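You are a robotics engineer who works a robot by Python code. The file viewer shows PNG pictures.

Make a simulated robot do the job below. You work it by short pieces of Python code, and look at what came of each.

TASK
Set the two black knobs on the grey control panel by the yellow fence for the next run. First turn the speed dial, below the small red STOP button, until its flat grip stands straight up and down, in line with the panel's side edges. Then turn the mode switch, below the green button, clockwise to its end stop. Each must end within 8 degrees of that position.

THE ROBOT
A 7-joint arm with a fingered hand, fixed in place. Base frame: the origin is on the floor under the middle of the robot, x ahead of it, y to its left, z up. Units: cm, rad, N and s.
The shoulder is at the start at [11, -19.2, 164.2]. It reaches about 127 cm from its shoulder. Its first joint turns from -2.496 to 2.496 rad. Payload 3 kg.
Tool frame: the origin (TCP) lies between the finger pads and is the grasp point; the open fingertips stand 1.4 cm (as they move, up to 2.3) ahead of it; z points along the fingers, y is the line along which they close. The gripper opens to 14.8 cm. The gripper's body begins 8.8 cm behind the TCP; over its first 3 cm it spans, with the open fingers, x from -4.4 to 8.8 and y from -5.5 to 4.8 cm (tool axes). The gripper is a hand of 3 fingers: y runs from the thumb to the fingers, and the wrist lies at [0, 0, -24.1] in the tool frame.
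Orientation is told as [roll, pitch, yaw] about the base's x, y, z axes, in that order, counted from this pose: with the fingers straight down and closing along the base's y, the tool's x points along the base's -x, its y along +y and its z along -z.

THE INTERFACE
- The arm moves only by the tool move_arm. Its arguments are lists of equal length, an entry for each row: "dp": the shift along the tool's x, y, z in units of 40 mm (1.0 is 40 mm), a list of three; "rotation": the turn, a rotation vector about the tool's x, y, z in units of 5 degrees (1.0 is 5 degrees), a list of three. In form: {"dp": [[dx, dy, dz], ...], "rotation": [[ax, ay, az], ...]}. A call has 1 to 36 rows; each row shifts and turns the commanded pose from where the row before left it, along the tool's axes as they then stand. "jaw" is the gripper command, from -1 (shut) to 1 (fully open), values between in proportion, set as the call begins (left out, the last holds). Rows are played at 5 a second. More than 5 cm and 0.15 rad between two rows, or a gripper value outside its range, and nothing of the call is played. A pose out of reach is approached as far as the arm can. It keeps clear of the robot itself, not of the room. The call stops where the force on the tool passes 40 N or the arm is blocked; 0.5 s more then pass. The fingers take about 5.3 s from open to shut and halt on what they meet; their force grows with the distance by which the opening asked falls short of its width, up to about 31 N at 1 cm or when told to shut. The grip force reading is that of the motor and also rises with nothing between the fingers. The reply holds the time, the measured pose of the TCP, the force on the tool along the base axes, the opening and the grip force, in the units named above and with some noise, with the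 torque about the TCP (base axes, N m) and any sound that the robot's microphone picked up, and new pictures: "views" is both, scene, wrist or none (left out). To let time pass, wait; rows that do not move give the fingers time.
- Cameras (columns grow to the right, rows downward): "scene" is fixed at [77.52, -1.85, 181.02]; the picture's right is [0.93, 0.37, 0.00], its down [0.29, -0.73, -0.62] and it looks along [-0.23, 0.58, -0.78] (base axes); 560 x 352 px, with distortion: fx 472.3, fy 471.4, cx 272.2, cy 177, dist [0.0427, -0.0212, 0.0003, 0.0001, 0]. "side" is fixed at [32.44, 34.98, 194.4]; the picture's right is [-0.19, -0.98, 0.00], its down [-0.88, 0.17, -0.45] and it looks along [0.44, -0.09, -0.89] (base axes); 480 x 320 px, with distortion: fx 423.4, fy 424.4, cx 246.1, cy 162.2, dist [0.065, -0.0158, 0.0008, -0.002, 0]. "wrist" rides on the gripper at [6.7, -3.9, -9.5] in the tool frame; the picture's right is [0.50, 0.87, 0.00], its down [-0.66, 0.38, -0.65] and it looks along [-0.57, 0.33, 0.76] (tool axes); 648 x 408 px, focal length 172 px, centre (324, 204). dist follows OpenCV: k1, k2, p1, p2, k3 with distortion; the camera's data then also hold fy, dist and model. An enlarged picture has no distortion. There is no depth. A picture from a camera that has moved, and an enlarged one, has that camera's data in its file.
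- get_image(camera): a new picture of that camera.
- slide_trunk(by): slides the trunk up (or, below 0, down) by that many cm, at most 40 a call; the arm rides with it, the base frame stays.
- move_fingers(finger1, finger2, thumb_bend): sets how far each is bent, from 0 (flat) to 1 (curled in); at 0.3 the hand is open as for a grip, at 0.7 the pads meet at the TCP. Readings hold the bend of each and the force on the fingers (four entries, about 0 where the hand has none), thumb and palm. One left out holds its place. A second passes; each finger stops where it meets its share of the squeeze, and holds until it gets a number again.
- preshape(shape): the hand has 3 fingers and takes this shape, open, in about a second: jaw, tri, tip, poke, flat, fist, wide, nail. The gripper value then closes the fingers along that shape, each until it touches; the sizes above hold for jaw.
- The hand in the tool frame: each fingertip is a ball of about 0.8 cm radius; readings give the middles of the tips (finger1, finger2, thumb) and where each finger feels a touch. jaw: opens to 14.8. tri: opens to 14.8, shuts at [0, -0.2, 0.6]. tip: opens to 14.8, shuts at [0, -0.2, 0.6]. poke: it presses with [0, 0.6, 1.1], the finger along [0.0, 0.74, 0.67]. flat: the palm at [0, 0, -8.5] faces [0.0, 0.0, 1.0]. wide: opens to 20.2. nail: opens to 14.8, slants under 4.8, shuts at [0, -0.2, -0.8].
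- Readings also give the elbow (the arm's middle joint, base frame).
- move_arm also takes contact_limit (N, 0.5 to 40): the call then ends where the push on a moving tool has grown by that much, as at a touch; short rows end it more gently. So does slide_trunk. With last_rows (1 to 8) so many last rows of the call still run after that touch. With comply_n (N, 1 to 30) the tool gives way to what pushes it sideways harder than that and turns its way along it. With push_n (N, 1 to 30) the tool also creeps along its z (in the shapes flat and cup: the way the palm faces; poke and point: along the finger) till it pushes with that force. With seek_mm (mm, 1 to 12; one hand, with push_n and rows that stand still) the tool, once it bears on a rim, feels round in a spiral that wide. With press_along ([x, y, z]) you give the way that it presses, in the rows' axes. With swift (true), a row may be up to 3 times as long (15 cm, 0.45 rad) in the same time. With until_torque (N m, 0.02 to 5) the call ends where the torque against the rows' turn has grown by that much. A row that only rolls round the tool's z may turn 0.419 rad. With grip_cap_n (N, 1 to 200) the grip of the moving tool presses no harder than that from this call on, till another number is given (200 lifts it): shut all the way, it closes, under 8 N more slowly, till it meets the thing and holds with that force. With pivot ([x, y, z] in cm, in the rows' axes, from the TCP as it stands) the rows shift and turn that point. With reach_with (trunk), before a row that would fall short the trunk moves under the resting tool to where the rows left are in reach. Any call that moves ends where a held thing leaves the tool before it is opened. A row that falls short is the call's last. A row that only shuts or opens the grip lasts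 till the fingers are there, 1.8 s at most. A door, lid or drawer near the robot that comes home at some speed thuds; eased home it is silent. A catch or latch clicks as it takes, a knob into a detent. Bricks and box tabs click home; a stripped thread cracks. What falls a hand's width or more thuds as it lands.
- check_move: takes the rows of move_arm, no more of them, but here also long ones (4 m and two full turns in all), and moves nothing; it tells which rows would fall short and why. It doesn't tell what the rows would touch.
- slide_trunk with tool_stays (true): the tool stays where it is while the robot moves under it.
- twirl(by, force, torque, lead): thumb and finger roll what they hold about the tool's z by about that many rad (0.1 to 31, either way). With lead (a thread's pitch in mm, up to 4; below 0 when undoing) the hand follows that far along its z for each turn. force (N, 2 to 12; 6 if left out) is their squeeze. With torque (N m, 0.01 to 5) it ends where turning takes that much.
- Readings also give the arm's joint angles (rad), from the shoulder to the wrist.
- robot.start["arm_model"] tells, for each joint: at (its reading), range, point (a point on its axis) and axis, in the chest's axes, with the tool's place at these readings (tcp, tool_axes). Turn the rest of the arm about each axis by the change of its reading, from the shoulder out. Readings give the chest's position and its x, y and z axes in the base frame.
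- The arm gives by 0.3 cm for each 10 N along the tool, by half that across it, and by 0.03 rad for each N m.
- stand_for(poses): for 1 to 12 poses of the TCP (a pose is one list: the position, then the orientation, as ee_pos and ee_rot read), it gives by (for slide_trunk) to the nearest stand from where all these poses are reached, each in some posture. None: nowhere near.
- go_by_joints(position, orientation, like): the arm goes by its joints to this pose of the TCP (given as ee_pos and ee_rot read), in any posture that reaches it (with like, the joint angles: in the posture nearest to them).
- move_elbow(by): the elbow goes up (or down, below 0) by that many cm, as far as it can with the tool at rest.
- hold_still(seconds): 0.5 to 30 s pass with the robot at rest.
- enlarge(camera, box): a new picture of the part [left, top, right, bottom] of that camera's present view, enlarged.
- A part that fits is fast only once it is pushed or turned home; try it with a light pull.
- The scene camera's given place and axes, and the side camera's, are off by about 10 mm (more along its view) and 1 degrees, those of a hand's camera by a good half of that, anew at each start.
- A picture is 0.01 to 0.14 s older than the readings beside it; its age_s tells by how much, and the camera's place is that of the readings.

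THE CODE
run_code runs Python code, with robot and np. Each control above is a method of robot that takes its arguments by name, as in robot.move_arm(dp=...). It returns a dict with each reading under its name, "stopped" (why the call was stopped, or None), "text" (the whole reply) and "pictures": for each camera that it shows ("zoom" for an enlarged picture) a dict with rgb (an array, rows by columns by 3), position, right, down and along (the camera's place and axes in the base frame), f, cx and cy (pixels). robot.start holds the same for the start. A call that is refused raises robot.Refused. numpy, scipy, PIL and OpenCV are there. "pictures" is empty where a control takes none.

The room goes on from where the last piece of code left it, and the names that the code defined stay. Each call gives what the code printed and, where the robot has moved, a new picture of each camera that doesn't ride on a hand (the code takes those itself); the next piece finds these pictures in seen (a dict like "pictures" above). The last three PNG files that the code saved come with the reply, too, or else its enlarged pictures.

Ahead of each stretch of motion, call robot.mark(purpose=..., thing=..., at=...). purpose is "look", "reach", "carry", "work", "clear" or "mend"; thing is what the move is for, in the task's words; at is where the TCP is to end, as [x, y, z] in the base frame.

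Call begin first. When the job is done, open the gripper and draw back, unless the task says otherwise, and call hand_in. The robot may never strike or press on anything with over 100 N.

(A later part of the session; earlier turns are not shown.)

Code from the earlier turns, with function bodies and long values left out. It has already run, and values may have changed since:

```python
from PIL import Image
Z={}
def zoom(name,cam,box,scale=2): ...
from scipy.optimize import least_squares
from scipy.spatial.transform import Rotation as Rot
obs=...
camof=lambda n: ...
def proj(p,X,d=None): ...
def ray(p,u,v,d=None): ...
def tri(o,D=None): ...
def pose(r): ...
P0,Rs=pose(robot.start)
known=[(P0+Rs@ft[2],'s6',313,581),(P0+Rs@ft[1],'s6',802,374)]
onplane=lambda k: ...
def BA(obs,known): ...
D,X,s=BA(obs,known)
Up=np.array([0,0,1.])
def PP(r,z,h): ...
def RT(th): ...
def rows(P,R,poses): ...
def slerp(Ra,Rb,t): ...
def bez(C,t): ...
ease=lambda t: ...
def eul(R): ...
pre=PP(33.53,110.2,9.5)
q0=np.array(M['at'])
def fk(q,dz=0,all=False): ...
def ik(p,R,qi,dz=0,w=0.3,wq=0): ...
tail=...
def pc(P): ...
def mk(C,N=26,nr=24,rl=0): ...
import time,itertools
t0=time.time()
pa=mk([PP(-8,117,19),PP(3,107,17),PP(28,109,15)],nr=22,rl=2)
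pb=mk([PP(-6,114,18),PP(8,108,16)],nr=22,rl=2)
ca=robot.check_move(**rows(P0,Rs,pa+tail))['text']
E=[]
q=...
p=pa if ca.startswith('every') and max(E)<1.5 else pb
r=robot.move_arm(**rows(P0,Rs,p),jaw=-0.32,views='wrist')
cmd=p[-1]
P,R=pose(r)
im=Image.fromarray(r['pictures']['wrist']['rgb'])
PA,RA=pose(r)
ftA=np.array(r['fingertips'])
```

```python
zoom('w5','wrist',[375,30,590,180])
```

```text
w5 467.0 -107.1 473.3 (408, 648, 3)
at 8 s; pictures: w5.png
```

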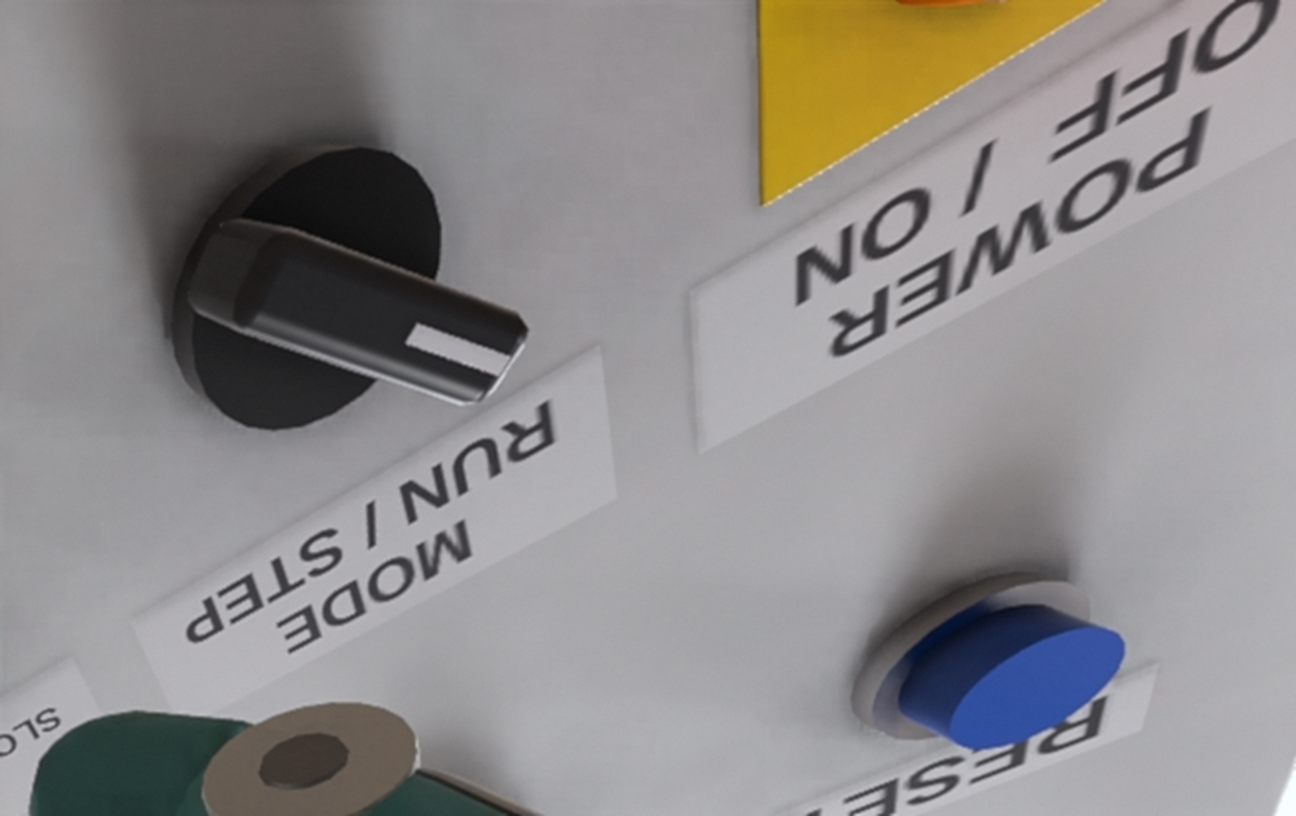

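```python
add={'red':('w4',914,625),'blue':('w5',1037,686),'yTR':('w5',763,206),'modeBR':('w5',132,619),'modeBL':('w5',600,344),'modeTL':('w5',618,497),
'spBL':('w4',882,200),'spBR':('w4',551,396),'spTR':('w4',622,475),'stopBR':('w4',827,679),'stopTR':('w4',852,708),'mk_mode':('w5',457,350),'mk_speed':('w4',580,300)}
for k,v in add.items():
    if v not in obs[k]: obs[k].append(v)
tA=[PA+RA@f for f in ftA]
known2=known+[(tA[0],'s8',308,222),(tA[1],'s8',493,437),(tA[0],'d6',407,413),(tA[1],'d6',530,200),(tA[2],'d6',535,336),(tA[2],'w4',358,343),(tA[0],'w4',925,345),(tA[1],'w4',632,672)]
def camof(n): return {'s':0,'d':1}.get(n[0],2 if n in('w1','w2','w3') else 3)
def BA(obs,known):
    names=list(obs); X0=np.array([X[k] if k in X else tri(obs[k]) for k in names])
    def res(x):
        D=x[:24].reshape(4,6);ph,dd=x[24:26];Xx=x[26:].reshape(-1,3);r=[]
        a=np.array([np.cos(ph),np.sin(ph),0])
        for k,P in zip(names,Xx):
            for n,u,v in obs[k]: r+=list((proj(Z[n],P,D[camof(n)])-[u,v])/1.5)
            if k[0]=='f': r.append((P[2]-1.1)/.6)
            if onplane(k): r.append((P@a-dd)/.05)
        for P,n,u,v in known: r+=list((proj(Z[n],P,D[camof(n)])-[u,v])/(12. if n[0]=='w' else 6.))
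        sig=np.array([[.7,.7,1.3,.012,.012,.012]]*2+[[.5,.5,.7,.009,.009,.009]]*2)
        return np.r_[r,(D/sig).ravel(),(D[2]-D[3])/[.15,.15,.15,.003,.003,.003]]
    s=least_squares(res,np.r_[np.zeros(24),.78,88,X0.ravel()])
    return s.x[:24].reshape(4,6),dict(zip(names,s.x[26:].reshape(-1,3))),s
D,X,s=BA(obs,known2);print(D,s.cost,np.degrees(s.x[24]),s.x[25])
ph,dd=s.x[24:26];A=np.array([np.cos(ph),np.sin(ph),0]);Rr=np.cross(A,Up)
for k in X: print(k,pc(X[k]),[np.round(proj(Z[n],X[k],D[camof(n)])-[u,v],1).tolist() for n,u,v in obs[k]])
for P,n,u,v in known2: print(n,proj(Z[n],P,D[camof(n)])-[u,v])
print('tcp',pc(PA))
```

```text
[[-0.59  -0.819 -1.609 -0.018 -0.023  0.02 ]
 [ 0.157 -0.39   1.313 -0.002 -0.001 -0.002]
 [-0.635 -0.51   1.462  0.004  0.002  0.001]
 [-0.514 -0.36   1.433  0.003  0.002  0.   ]] 55.511308055574425 44.95983658445746 88.48089159494083
blue [ 15.902 123.485   1.525] [[0.0, 0.7], [0.3, 2.7], [1.2, 0.8], [-0.6, 1.0]]
green [ 24.899 123.433   1.539] [[-0.7, 0.5], [-0.8, -1.1], [0.7, 1.3]]
red [ 33.93  123.481   1.54 ] [[0.7, -0.1], [0.0, 1.1], [-0.0, 0.5]]
white [ 42.924 123.489   1.524] [[0.5, -0.4], [0.6, 0.5]]
yTL [ 12.946 112.934  -0.019] [[-0.5, -0.4], [0.2, -0.5], [-0.1, -0.4]]
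yTR [ 18.882 113.015   0.011] [[0.0, 1.1], [-1.3, -1.4], [-2.0, 1.8], [0.5, -1.1]]
yBL [ 12.986 107.03    0.013] [[-0.6, -0.6], [0.0, -0.5]]
scrBL [ 10.935 103.972   0.01 ] [[0.2, -0.4], [0.5, 0.1]]
scrTL [ 10.912 144.018  -0.019] [[-0.8, -0.2], [0.3, -0.2]]
dTL [ 12.576 142.491   0.179] [[2.2, -1.7], [1.3, 1.5]]
dBL [ 12.495 132.076   0.236] [[0.2, -0.1], [0.7, 0.3], [-0.4, -0.1]]
dBR [ 39.388 131.995   0.184] [[-0.0, 1.5], [-0.4, -1.3], [-0.8, -0.1], [-0.6, -0.2]]
dTR [ 39.385 142.418   0.154] [[-0.5, 0.4], [-0.5, -0.5]]
modeTR [ 28.836 116.343  -0.014] [[0.2, 0.0], [-1.5, 0.2], [-2.2, -1.7]]
modeBR [ 28.824 113.622   0.02 ] [[-0.7, 1.2], [-0.3, 0.3], [4.6, 0.8], [-0.5, 2.5]]
modeTL [ 21.014 116.382  -0.002] [[-0.4, -1.6], [-0.2, -1.0], [-3.4, -0.1], [0.1, -2.0]]
modeBL [ 21.037 113.634   0.01 ] [[-0.6, 1.0], [-0.7, 0.5], [1.5, -0.6], [-0.3, 1.0]]
spTL [ 30.062 116.384  -0.009] [[0.9, -0.7], [0.9, 0.7]]
spBL [ 30.042 113.608   0.009] [[0.6, -1.5], [0.6, -0.0], [-0.1, -1.3], [-0.5, 0.1]]
spTR [ 37.816 116.366   0.021] [[-0.6, 0.0], [-0.7, -1.1], [-0.3, -0.3]]
spBR [ 37.838 113.636  -0.019] [[0.1, 0.5], [0.5, 0.3], [0.7, -0.1]]
stopTR [ 37.24  127.774  -0.019] [[-0.1, 0.1], [0.3, -0.0], [0.3, 0.0]]
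stopBR [ 37.232 126.049   0.006] [[0.1, -0.5], [0.9, -0.1], [-0.1, -0.6]]
mk_mode [ 24.298 110.784   3.414] [[0.4, -0.3], [0.5, -1.0], [-0.3, -0.3], [0.4, -0.4]]
mk_speed [ 34.807 110.505   3.406] [[0.0, -0.1], [0.5, -0.3], [0.2, -0.3]]
f1 [ -3.368   0.928 -14.232] [[-0.3, 0.1], [-0.2, 0.2], [-0.1, 0.6]]
f2 [  7.024   1.016 -14.198] [[0.1, 0.4], [-0.2, 0.3]]
f3 [15.809  1.024  0.196] [[-0.1, 0.3], [-0.2, 0.1]]
f4 [51.774  1.092  0.216] [[0.6, 0.4], [0.2, 0.5]]
f5 [-108.849    1.117  -13.412] [[0.0, 0.0], [0.0, -0.0]]
f6 [-98.463   1.135 -13.413] [[0.3, -0.2], [-0.1, -0.4]]
f7 [-98.399   1.158 -19.942] [[0.0, 0.1], [0.1, -0.0]]
s6 [-2.316  3.778]
s6 [-3.589  3.252]
s8 [ 6.51  13.039]
s8 [-5.074 -8.822]
d6 [ 6.904 -3.766]
d6 [-4.579  7.584]
d6 [-2.471  1.343]
w4 [12.243 11.803]
w4 [-13.543   9.576]
w4 [  8.127 -17.325]
tcp [ 33.681 110.23    9.594]
at 8 s; pictures: none, as the robot has not moved
```

```python
from PIL import ImageDraw
def bp(n,u,v,h):
    c,d=ray(Z[n],u,v,D[camof(n)]);t=(dd-h-c@A)/(d@A);return pc(c+t*d)
def ang(n,a,b,h=3.41):
    p,q=bp(n,*a,h),bp(n,*b,h);return np.degrees(np.arctan2(q[0]-p[0],q[1]-p[1])).round(1),p,q
print(ang('w4',(597,264),(564,334)));print(ang('w5',(412,334),(504,366)))
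print(ang('s8',(693,308),(741,358)),ang('d6',(322,197),(348,147)),ang('d1',(380,533),(419,523)))
def overlay(n,knobs,L=3.4,T=1.0,Rc=1.6,h0=1.1,h1=3.4):
    p=Z[n];im=Image.fromarray(p['rgb']);im=im.resize((im.width*2,im.height*2),Image.LANCZOS).point(lambda v:255*(v/255)**.6);d=ImageDraw.Draw(im)
    pr=lambda r,z,h:tuple(proj(p,PP(r,z,h),D[camof(n)]))
    for r0,z0,th in knobs:
        t=np.radians(th);u=np.array([np.sin(t),np.cos(t)]);v=np.array([np.cos(t),-np.sin(t)])
        for h in (0,h0): d.line([pr(r0+Rc*np.cos(a),z0+Rc*np.sin(a),h) for a in np.linspace(0,2*np.pi,40)],fill='lime')
        for h in (h0,h1): d.line([pr(*(np.array([r0,z0])+a*u*L/2+b*v*T/2),h) for a,b in((1,1),(1,-1),(-1,-1),(-1,1),(1,1))],fill='red')
    im.save('o_'+n+'.png')
K=[(33.93,110.11,65),(24.93,110.11,-44)]
for n in('w4','w5','d1'):overlay(n,K)
```

```text
(np.float64(58.2), array([ 34.213, 110.136,   3.41 ]), array([ 35.405, 110.875,   3.41 ]))
(np.float64(-40.2), array([ 24.737, 110.267,   3.41 ]), array([ 23.838, 111.333,   3.41 ]))
(np.float64(64.0), array([ 34.172, 110.208,   3.41 ]), array([ 35.462, 110.836,   3.41 ])) (np.float64(58.1), array([ 34.202, 110.107,   3.41 ]), array([ 35.406, 110.856,   3.41 ])) (np.float64(139.8), array([ 23.811, 111.306,   3.41 ]), array([ 24.788, 110.149,   3.41 ]))
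at 8 s; pictures: o_w4.png, o_w5.png, o_d1.png
```

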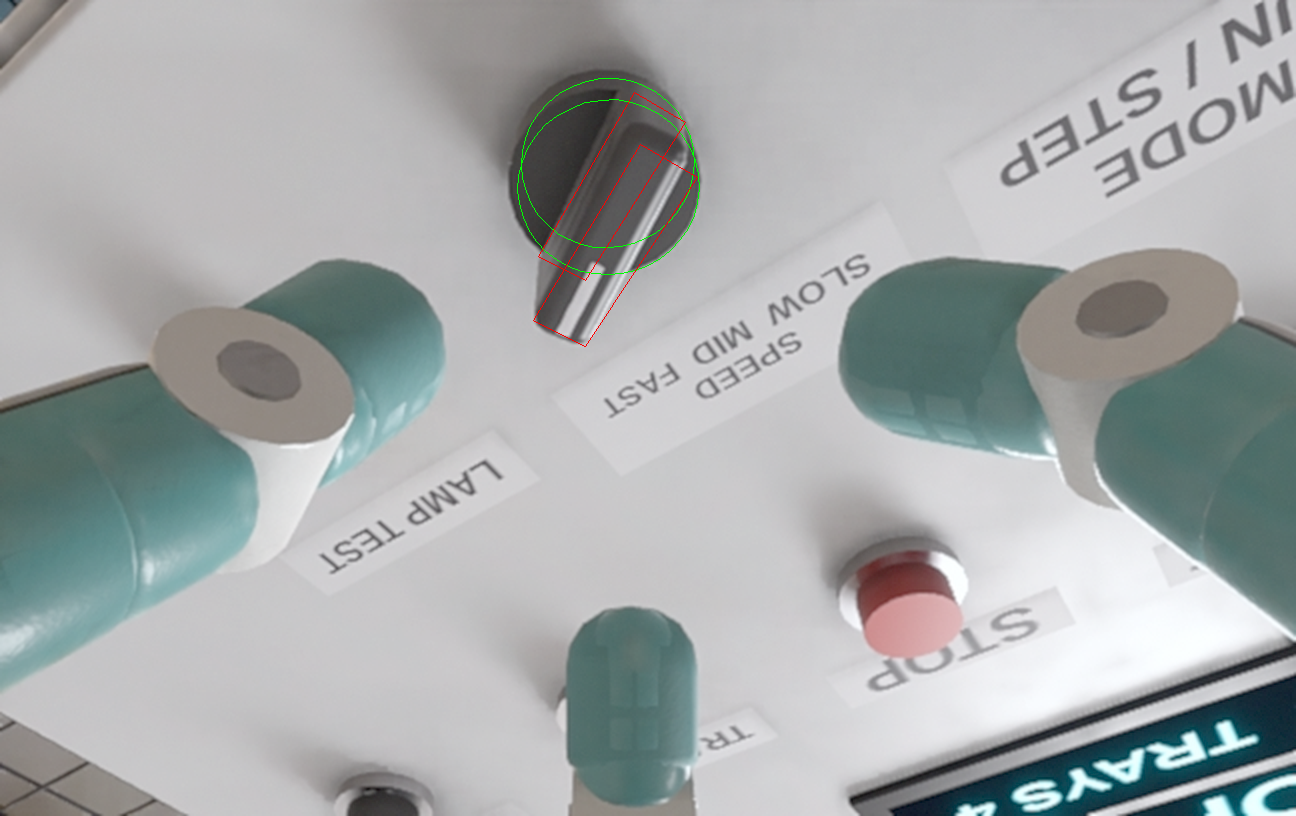

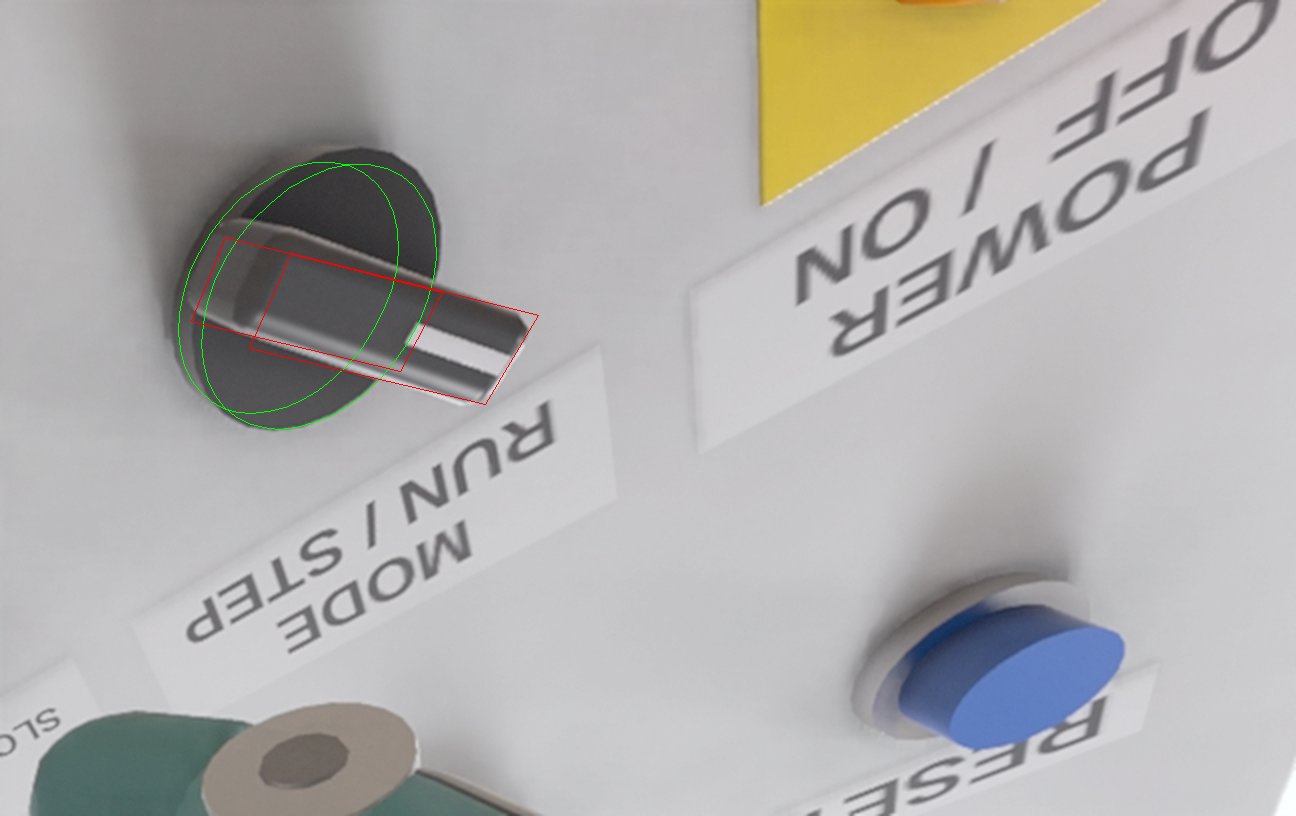

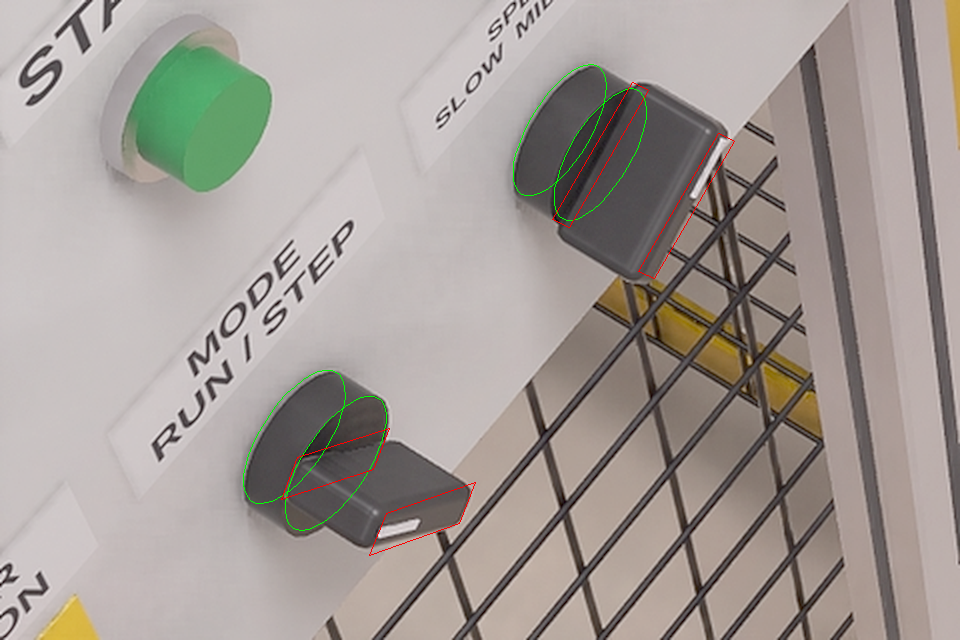

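```python
SP=(33.98,110.0);MO=(24.97,110.0);OFF=0.55
def G(k,th,h=3.0):
    R=RT(th);return PP(k[0],k[1],h)+R[:,1]*OFF,R
def go(path,**kw):
    global cmd,r
    r=robot.move_arm(**rows(*cmd,path),**kw)
    cmd=path[-1] if r['stopped'] is None else pose(r)
    P,R=pose(r);x=-R[:,0]
    print('stop',r['stopped'],'| tcp',pc(P),'axis',pc(P-R[:,1]*OFF),'th',np.degrees(np.arctan2(x@Rr,x[2])).round(1),'F',R.T@r['wrist_force'],'T',R.T@r['wrist_torque']);return r
g=G(SP,60);N=8;c=cmd
path=[(bez([c[0],G(SP,60,6.5)[0],g[0]],ease(i/N)),slerp(c[1],g[1],ease(i/6))) for i in range(1,N+1)]
robot.mark(purpose='reach',thing='speed dial',at=g[0].tolist())
go(path,jaw=-0.5,contact_limit=6);print(r['text'])
if r['stopped'] is None and max(r['finger forces'])<1:
    go([g]*3,jaw=-1,grip_cap_n=16);print(r['text'])
zoom('w6','wrist',[255,130,415,260]);zoom('s9','scene',[350,270,440,340]);zoom('d7','side',[165,105,235,165])
```

```text
stop None | tcp [ 33.761 110.73    2.989] axis [ 34.035 110.253   2.986] th 60.1 F [ 0.394 -0.122  0.566] T [ 0.019 -0.047  0.007]
clock: 10.8
ee_pos: [84.35, 36.52, 110.73]
ee_rot: [1.575, -0.521, -0.784]
wrist_force: [0.2, 0.6, -0.3]
wrist_torque: [0.01, 0.0, -0.05]
grip_width: 3.66
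finger_force: 0.0
shape: jaw
bend: [0.6, 0.6, 0.6]
finger forces: [0.0, 0.0, 0.0, 0.0, 0.1, 0.0]
fingertips: [[2.28, 1.28, 0.53], [-2.36, 1.31, 0.53], [0.04, -2.49, 0.58]]
joint angles: [-1.115, 0.173, 0.347, 0.215, -0.419, 0.042, 0.482]
elbow: [43.69, -0.57, 112.14]
joints allow a turn about the tool's z of: [2.793, -4.189]
trunk travel left (down, up): [-75.9, 13.1]
chest position: [0.15, -0.05, 155.64]
chest axes: [[1.0, 0.0, -0.0015], [0.0, 1.0, 0.0002], [0.0015, -0.0002, 1.0]]
stop None | tcp [ 33.839 110.63    2.855] axis [ 34.112 110.153   2.852] th 60.2 F [ 0.451 -0.095  2.334] T [ 0.01  -0.017 -0.   ]
clock: 13.0
ee_pos: [84.5, 36.56, 110.63]
ee_rot: [1.574, -0.52, -0.783]
wrist_force: [1.4, 1.9, -0.3]
mean force: [0.33, 0.48, 0.23]
wrist_torque: [0.0, 0.0, -0.02]
grip_width: 1.09
finger_force: 15.5
shape: jaw
bend: [0.71, 0.71, 0.64]
finger forces: [0.0, 0.0, 0.1, 0.1, 14.6, 0.0]
fingertips: [[0.58, 0.35, 0.5], [-0.58, 0.44, 0.53], [0.04, -1.67, 0.52]]
touch: [-, -, [0.05, -1.17, 0.5]]
joint angles: [-1.117, 0.175, 0.347, 0.213, -0.419, 0.042, 0.482]
elbow: [44.14, -0.06, 112.15]
joints allow a turn about the tool's z of: [2.793, -4.189]
trunk travel left (down, up): [-75.9, 13.1]
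chest position: [0.17, -0.02, 155.63]
chest axes: [[1.0, 0.0, -0.0016], [0.0, 1.0, 0.0001], [0.0016, -0.0001, 1.0]]
w6 538.8 289.5 232.2 (408, 648, 3)
s9 2370.9 -332.6 -464.7 (350, 560, 3)
d7 2266.4 485.9 304.9 (320, 480, 3)
at 13 s; pictures: scene, side, w6.png, s9.png, d7.png
```

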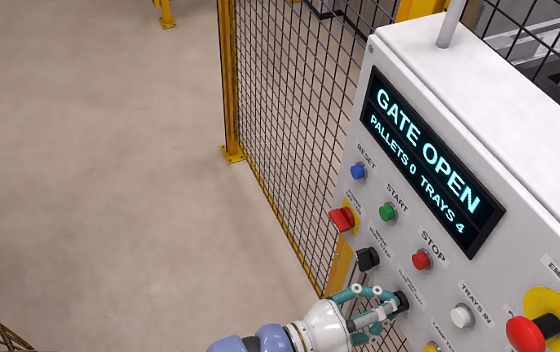

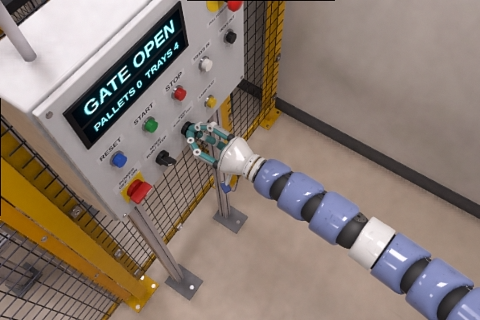

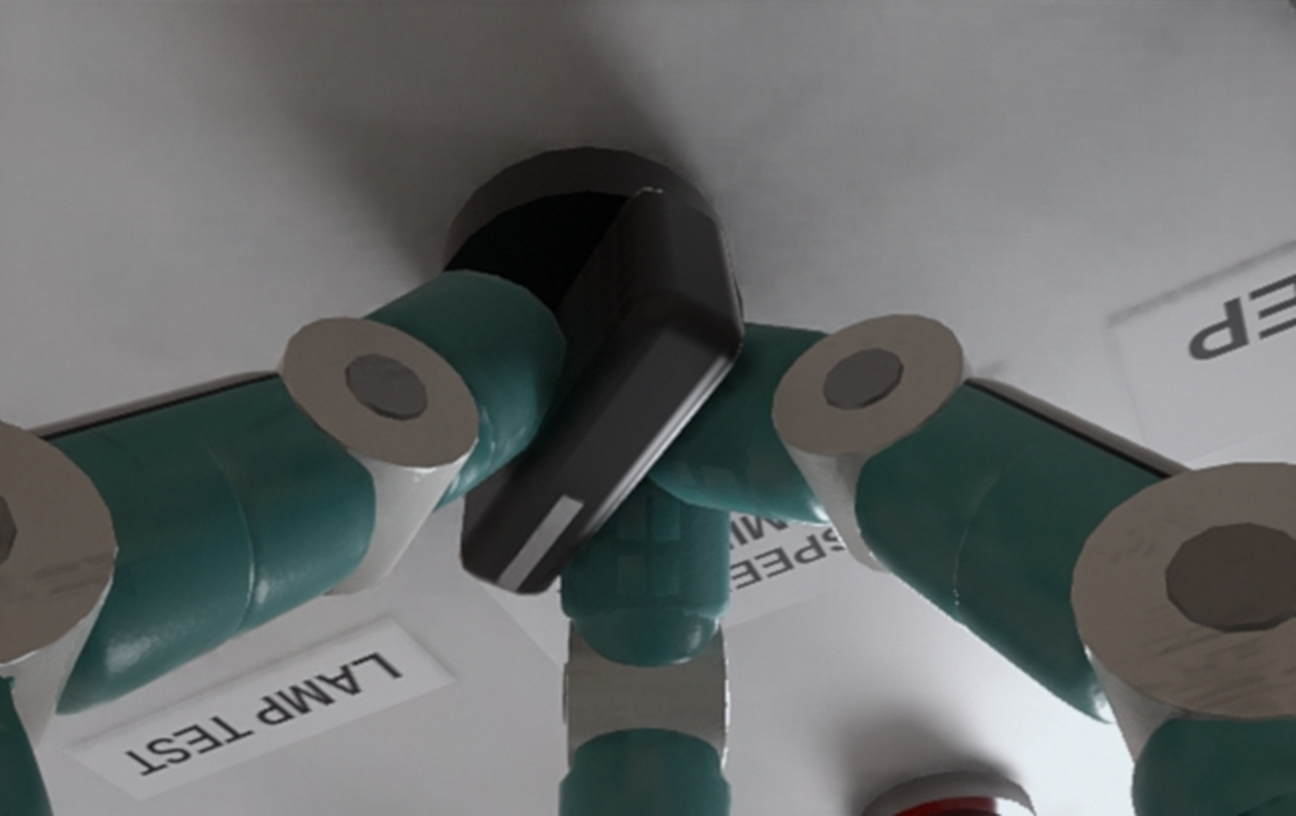

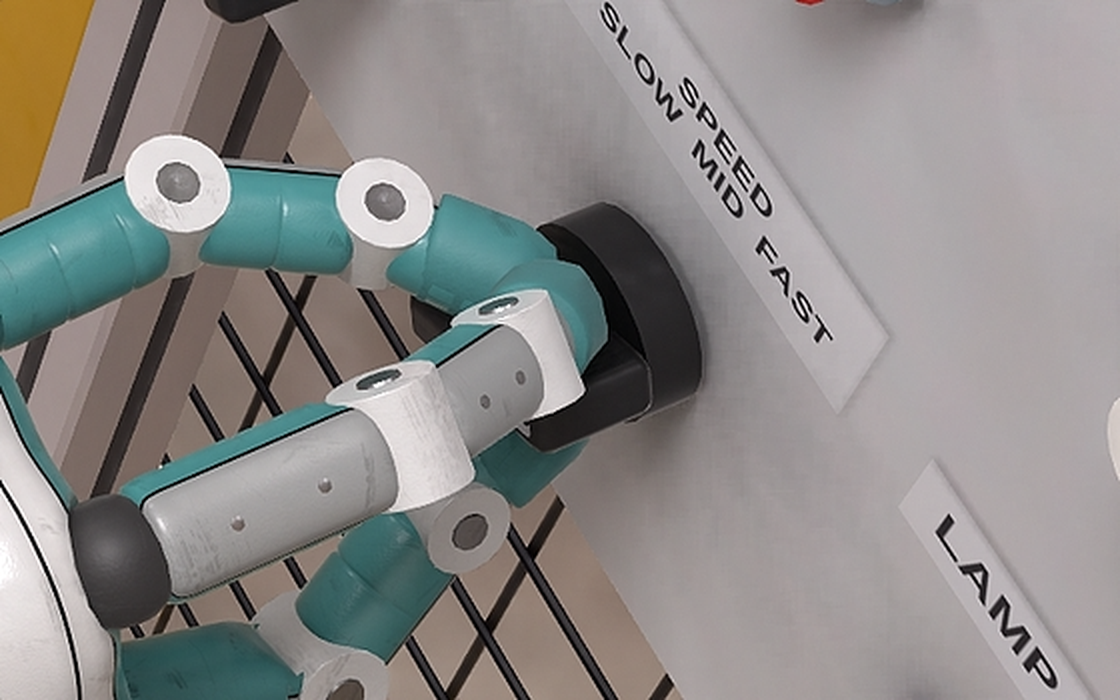

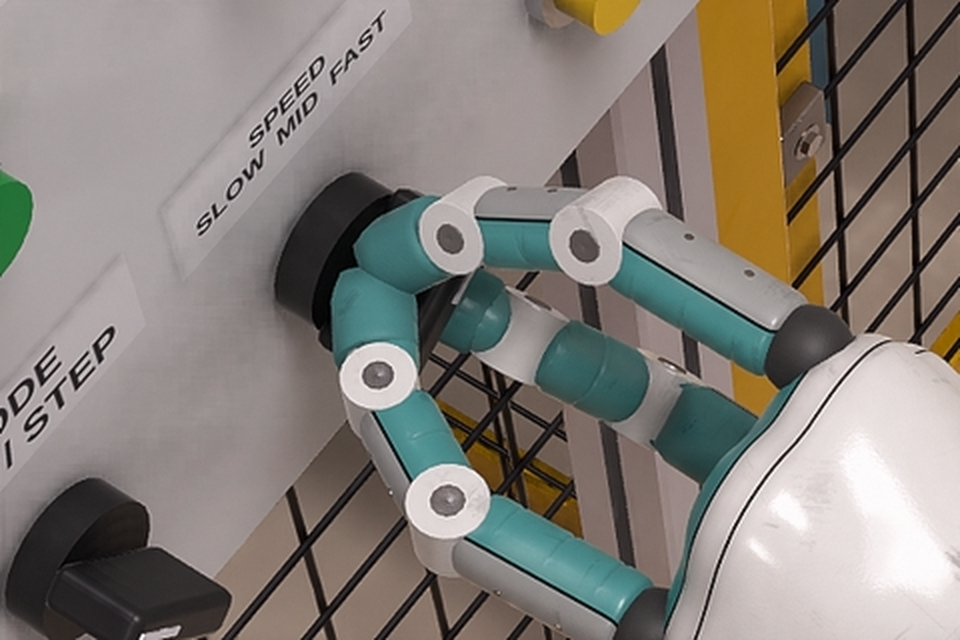

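```python
N=12
path=[G(SP,60-60*ease(i/N)) for i in range(1,N+1)]
print(robot.check_move(**rows(*cmd,path))['text'])
robot.mark(purpose='work',thing='speed dial',at=path[-1][0].tolist())
go(path,until_torque=0.7);print(r['text'])
zoom('w7','wrist',[255,130,415,260]);zoom('s10','scene',[350,270,440,340]);zoom('d8','side',[165,105,235,165])
```

```text
every row is in reach
fingertips at the last pose, as now bent (base frame): [[84.2, 37.3, 109.6], [84.2, 37.3, 110.7], [85.7, 35.8, 110.2]]
stop None | tcp [ 33.337 110.22    2.806] axis [ 33.887 110.219   2.806] th 0.1 F [0.907 3.606 0.631] T [-0.01  -0.007 -0.007]
clock: 15.9
ee_pos: [84.18, 36.95, 110.22]
ee_rot: [1.69, -1.569, -0.906]
wrist_force: [-2.1, 3.0, -0.9]
wrist_torque: [0.0, -0.01, 0.01]
grip_width: 1.05
finger_force: 16.2
shape: jaw
bend: [0.7, 0.71, 0.64]
finger forces: [0.0, 0.1, 0.0, 0.0, 13.5, 0.0]
fingertips: [[0.58, 0.45, 0.5], [-0.57, 0.53, 0.47], [0.04, -1.67, 0.52]]
touch: [-, -, [-0.04, -1.12, 0.53]]
joint angles: [-0.972, 0.18, 0.255, 0.236, -0.892, 0.035, -0.246]
elbow: [43.58, -0.03, 110.68]
joints allow a turn about the tool's z of: [3.84, -3.142]
trunk travel left (down, up): [-75.9, 13.1]
chest position: [0.14, 0.01, 155.63]
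chest axes: [[1.0, 0.0, -0.0014], [0.0, 1.0, -0.0001], [0.0014, 0.0001, 1.0]]
heard: click
w7 538.8 289.5 232.2 (408, 648, 3)
s10 2370.9 -332.6 -464.7 (350, 560, 3)
d8 2266.4 485.9 304.9 (320, 480, 3)
at 16 s; pictures: scene, side, w7.png, s10.png, d8.png
```

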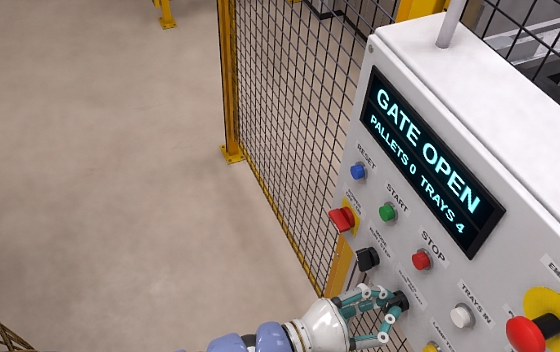

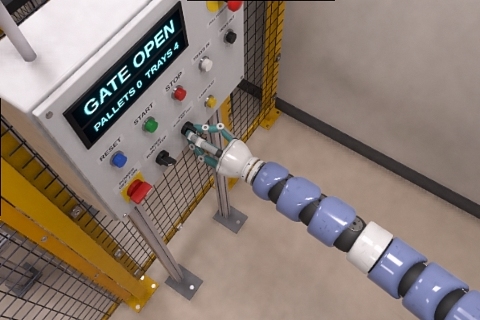

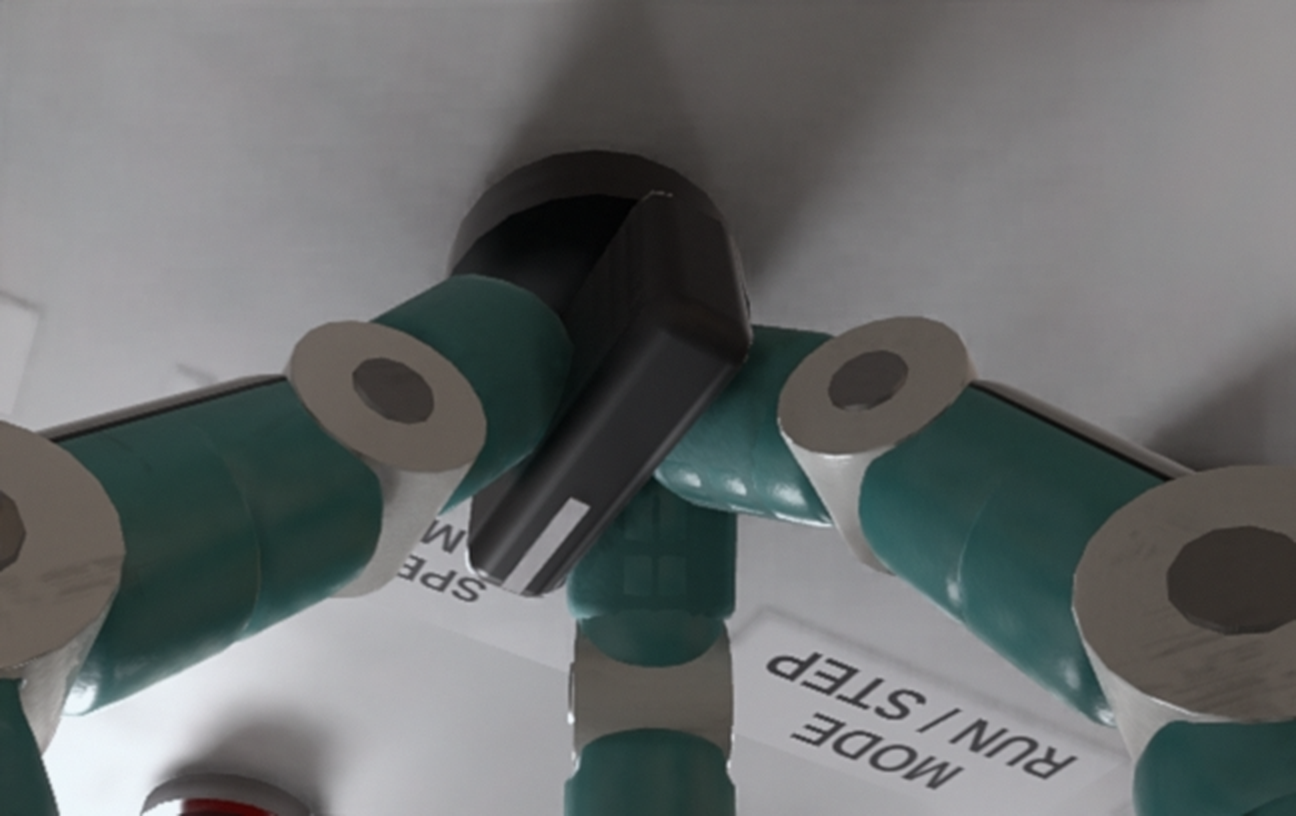

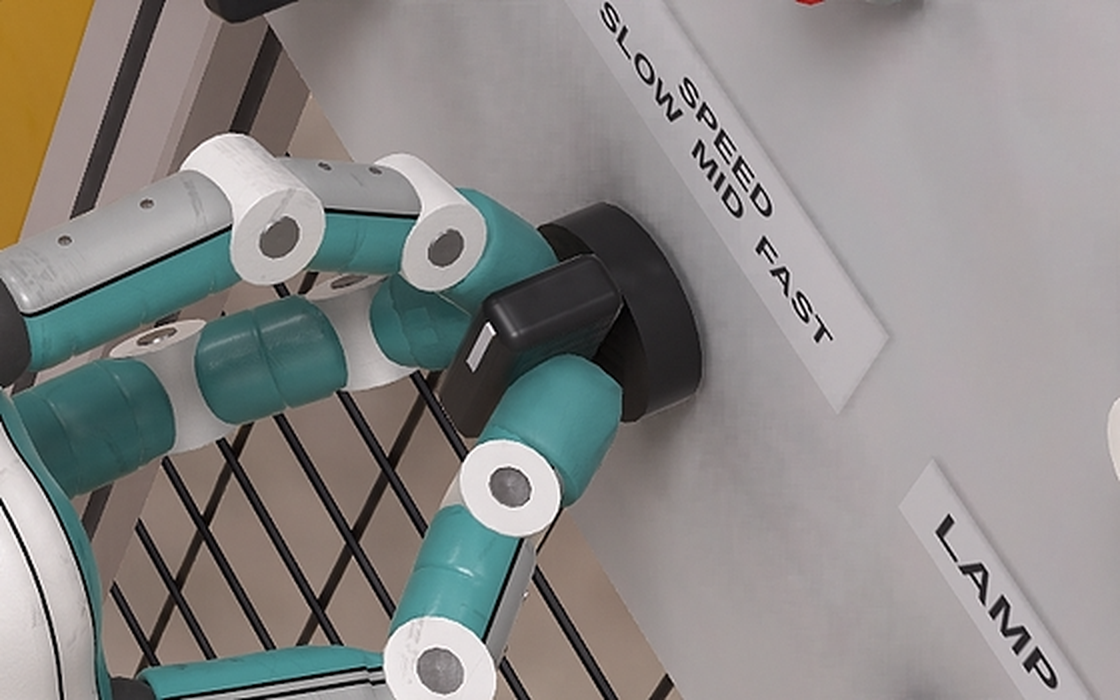

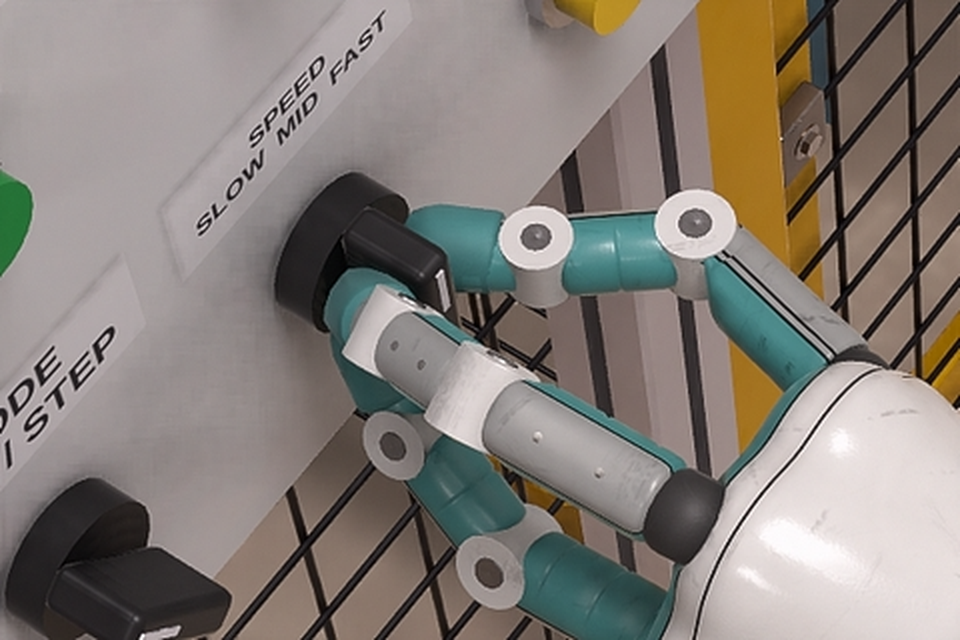

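```python
print(ang('w7',(578,502),(513,586)),ang('s10',(471,368),(491,325)),ang('d8',(448,308),(440,272)))
def boxd(P,k,th,L=3.6,T=1.1,h1=3.4):
    p=pc(P);t=np.radians(th);d=p[:2]-np.array(k)
    e=np.array([abs(d@[np.sin(t),np.cos(t)])-L/2,abs(d@[np.cos(t),-np.sin(t)])-T/2,p[2]-h1]);return np.linalg.norm(np.maximum(e,0))
tips=np.array([[2.28,1.28,.55],[-2.3,1.3,.55],[0,-2.5,.58]])
MO=(24.97,109.95)
N=16;arc=[]
for i in range(1,N+1):
    t=0.5*ease(i/N)+0.5*i/N
    rr,hh,th=bez([(SP[0],3,0),(SP[0],6.5,0),(SP[0],9,0),(MO[0],9,-40),(MO[0],7,-40),(MO[0],3.1,-40)],t)
    arc.append(G((rr,110-.05*t),th,hh))
    T=[arc[-1][0]+arc[-1][1]@f for f in tips]
    print(i,round(rr,1),round(hh,1),round(th),[round(min(boxd(x,*k) for x in T)-.8,2) for k in((SP,0),(MO,-40),((15.95,110),90,5.2,1.4,4.2))])
turn=[G(MO,t,3.1) for t in(-20,0,20,40,60)]
print(robot.check_move(**rows(*cmd,arc+turn))['text'])
```

```text
(np.float64(-0.3), array([ 33.934, 110.298,   3.41 ]), array([ 33.926, 111.652,   3.41 ])) (np.float64(-0.9), array([ 33.94 , 110.213,   3.41 ]), array([ 33.914, 111.777,   3.41 ])) (np.float64(-0.8), array([ 33.963, 110.269,   3.41 ]), array([ 33.942, 111.771,   3.41 ]))
1 34.0 3.6 0 [np.float64(0.57), np.float64(4.93), np.float64(12.87)]
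2 33.9 4.4 0 [np.float64(0.61), np.float64(4.91), np.float64(12.82)]
3 33.8 5.2 -1 [np.float64(0.92), np.float64(4.92), np.float64(12.65)]
4 33.4 6.0 -2 [np.float64(1.42), np.float64(4.91), np.float64(12.29)]
5 32.8 6.8 -5 [np.float64(2.0), np.float64(4.82), np.float64(11.67)]
6 31.9 7.4 -9 [np.float64(2.59), np.float64(4.61), np.float64(10.75)]
7 30.8 7.8 -14 [np.float64(3.06), np.float64(4.21), np.float64(9.56)]
8 29.5 7.9 -20 [np.float64(3.68), np.float64(3.63), np.float64(8.22)]
9 28.2 7.8 -26 [np.float64(4.41), np.float64(3.15), np.float64(6.84)]
10 27.0 7.5 -31 [np.float64(5.1), np.float64(2.76), np.float64(5.55)]
11 26.1 7.0 -35 [np.float64(5.64), np.float64(2.23), np.float64(4.44)]
12 25.5 6.3 -38 [np.float64(5.97), np.float64(1.65), np.float64(3.57)]
13 25.2 5.5 -39 [np.float64(6.11), np.float64(1.11), np.float64(3.0)]
14 25.0 4.6 -40 [np.float64(6.14), np.float64(0.69), np.float64(2.77)]
15 25.0 3.8 -40 [np.float64(6.16), np.float64(0.56), np.float64(2.73)]
16 25.0 3.1 -40 [np.float64(6.17), np.float64(0.57), np.float64(2.72)]
every row is in reach
fingertips at the last pose, as now bent (base frame): [[77.7, 43.7, 110.8], [78.4, 43.0, 111.3], [78.8, 42.6, 109.2]]
at 16 s; pictures: scene, side
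```

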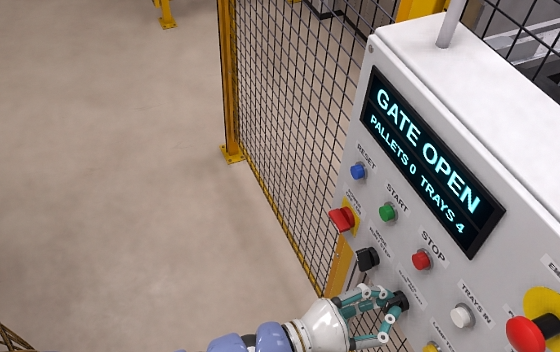

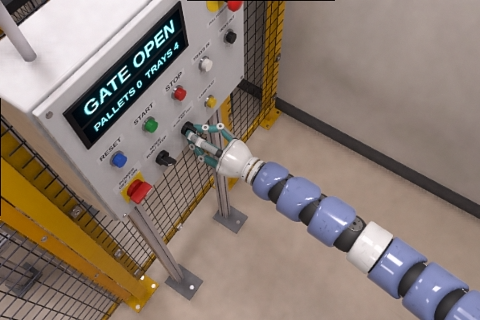

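```python
robot.mark(purpose='clear',thing='speed dial',at=cmd[0].tolist())
go([cmd],jaw=-0.46);print(r['grip_width'],r['fingertips'])
assert r['grip_width']>3
cmd=(cmd[0]+0.15*Up+0.12*A,cmd[1])
robot.mark(purpose='reach',thing='mode switch',at=arc[-1][0].tolist())
go(arc);print(r['text'])
P,R=pose(r)
if r['stopped'] is None and max(r['finger forces'])<1 and np.linalg.norm(P-arc[-1][0])<.45:
    go([cmd]*2,jaw=-1,grip_cap_n=16);print(r['text'])
zoom('w8','wrist',[255,130,415,260]);zoom('s11','scene',[330,235,430,325]);zoom('d9','side',[140,115,215,185])
```

```text
stop None | tcp [ 33.513 110.22    2.855] axis [ 34.063 110.221   2.856] th -0.1 F [-0.2    0.424  0.14 ] T [-0.02   0.007  0.021]
3.99 [[2.51, 1.41, 0.56], [-2.44, 1.4, 0.58], [-0.02, -2.77, 0.61]]
stop None | tcp [ 24.555 109.52    3.18 ] axis [ 24.976 109.873   3.179] th -39.9 F [-0.397 -0.148 -0.708] T [ 0.012 -0.045 -0.   ]
clock: 21.1
ee_pos: [77.71, 42.9, 109.52]
ee_rot: [-1.569, -0.874, 2.355]
wrist_force: [-0.6, -0.4, 0.4]
wrist_torque: [0.03, -0.03, 0.02]
grip_width: 3.97
finger_force: 0.0
shape: jaw
bend: [0.59, 0.59, 0.59]
finger forces: [0.1, 0.1, 0.0, 0.0, 0.0, 0.1]
fingertips: [[2.51, 1.41, 0.56], [-2.44, 1.4, 0.58], [-0.02, -2.77, 0.61]]
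joint angles: [-1.157, 0.162, 0.284, 0.246, -1.395, -0.024, -0.377]
elbow: [40.01, 3.01, 110.28]
joints allow a turn about the tool's z of: [6.283, -4.538]
trunk travel left (down, up): [-75.9, 13.1]
chest position: [0.13, -0.03, 155.58]
chest axes: [[1.0, 0.0001, -0.0013], [-0.0001, 1.0, 0.0002], [0.0013, -0.0002, 1.0]]
stop None | tcp [ 24.477 109.52    3.144] axis [ 24.899 109.873   3.144] th -39.9 F [-2.101  1.567  3.389] T [ 0.01  -0.028  0.   ]
clock: 23.2
ee_pos: [77.68, 42.98, 109.52]
ee_rot: [-1.567, -0.875, 2.352]
wrist_force: [0.6, 4.2, 0.6]
mean force: [0.0, 0.77, 0.21]
wrist_torque: [0.02, -0.02, 0.01]
grip_width: 1.08
finger_force: 15.8
shape: jaw
bend: [0.7, 0.71, 0.65]
finger forces: [14.1, 14.7, 0.1, 0.0, 14.5, 0.1]
fingertips: [[0.56, 0.51, 0.47], [-0.55, 0.48, 0.55], [-0.05, -1.56, 0.5]]
touch: [[0.37, 0.17, 0.42], [-0.28, 0.1, 0.52], [0.03, -1.1, 0.55]]
joint angles: [-1.159, 0.162, 0.284, 0.246, -1.395, -0.024, -0.377]
elbow: [39.79, 3.13, 110.39]
joints allow a turn about the tool's z of: [6.283, -4.538]
trunk travel left (down, up): [-75.9, 13.1]
chest position: [0.15, 0.02, 155.58]
chest axes: [[1.0, 0.0, -0.0015], [0.0, 1.0, -0.0002], [0.0015, 0.0002, 1.0]]
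w8 538.8 289.5 232.2 (408, 648, 3)
s11 1840.9 -138.2 -225.3 (350, 560, 3)
d9 1941.2 552.9 215.6 (320, 480, 3)
at 23 s; pictures: scene, side, w8.png, s11.png, d9.png
```

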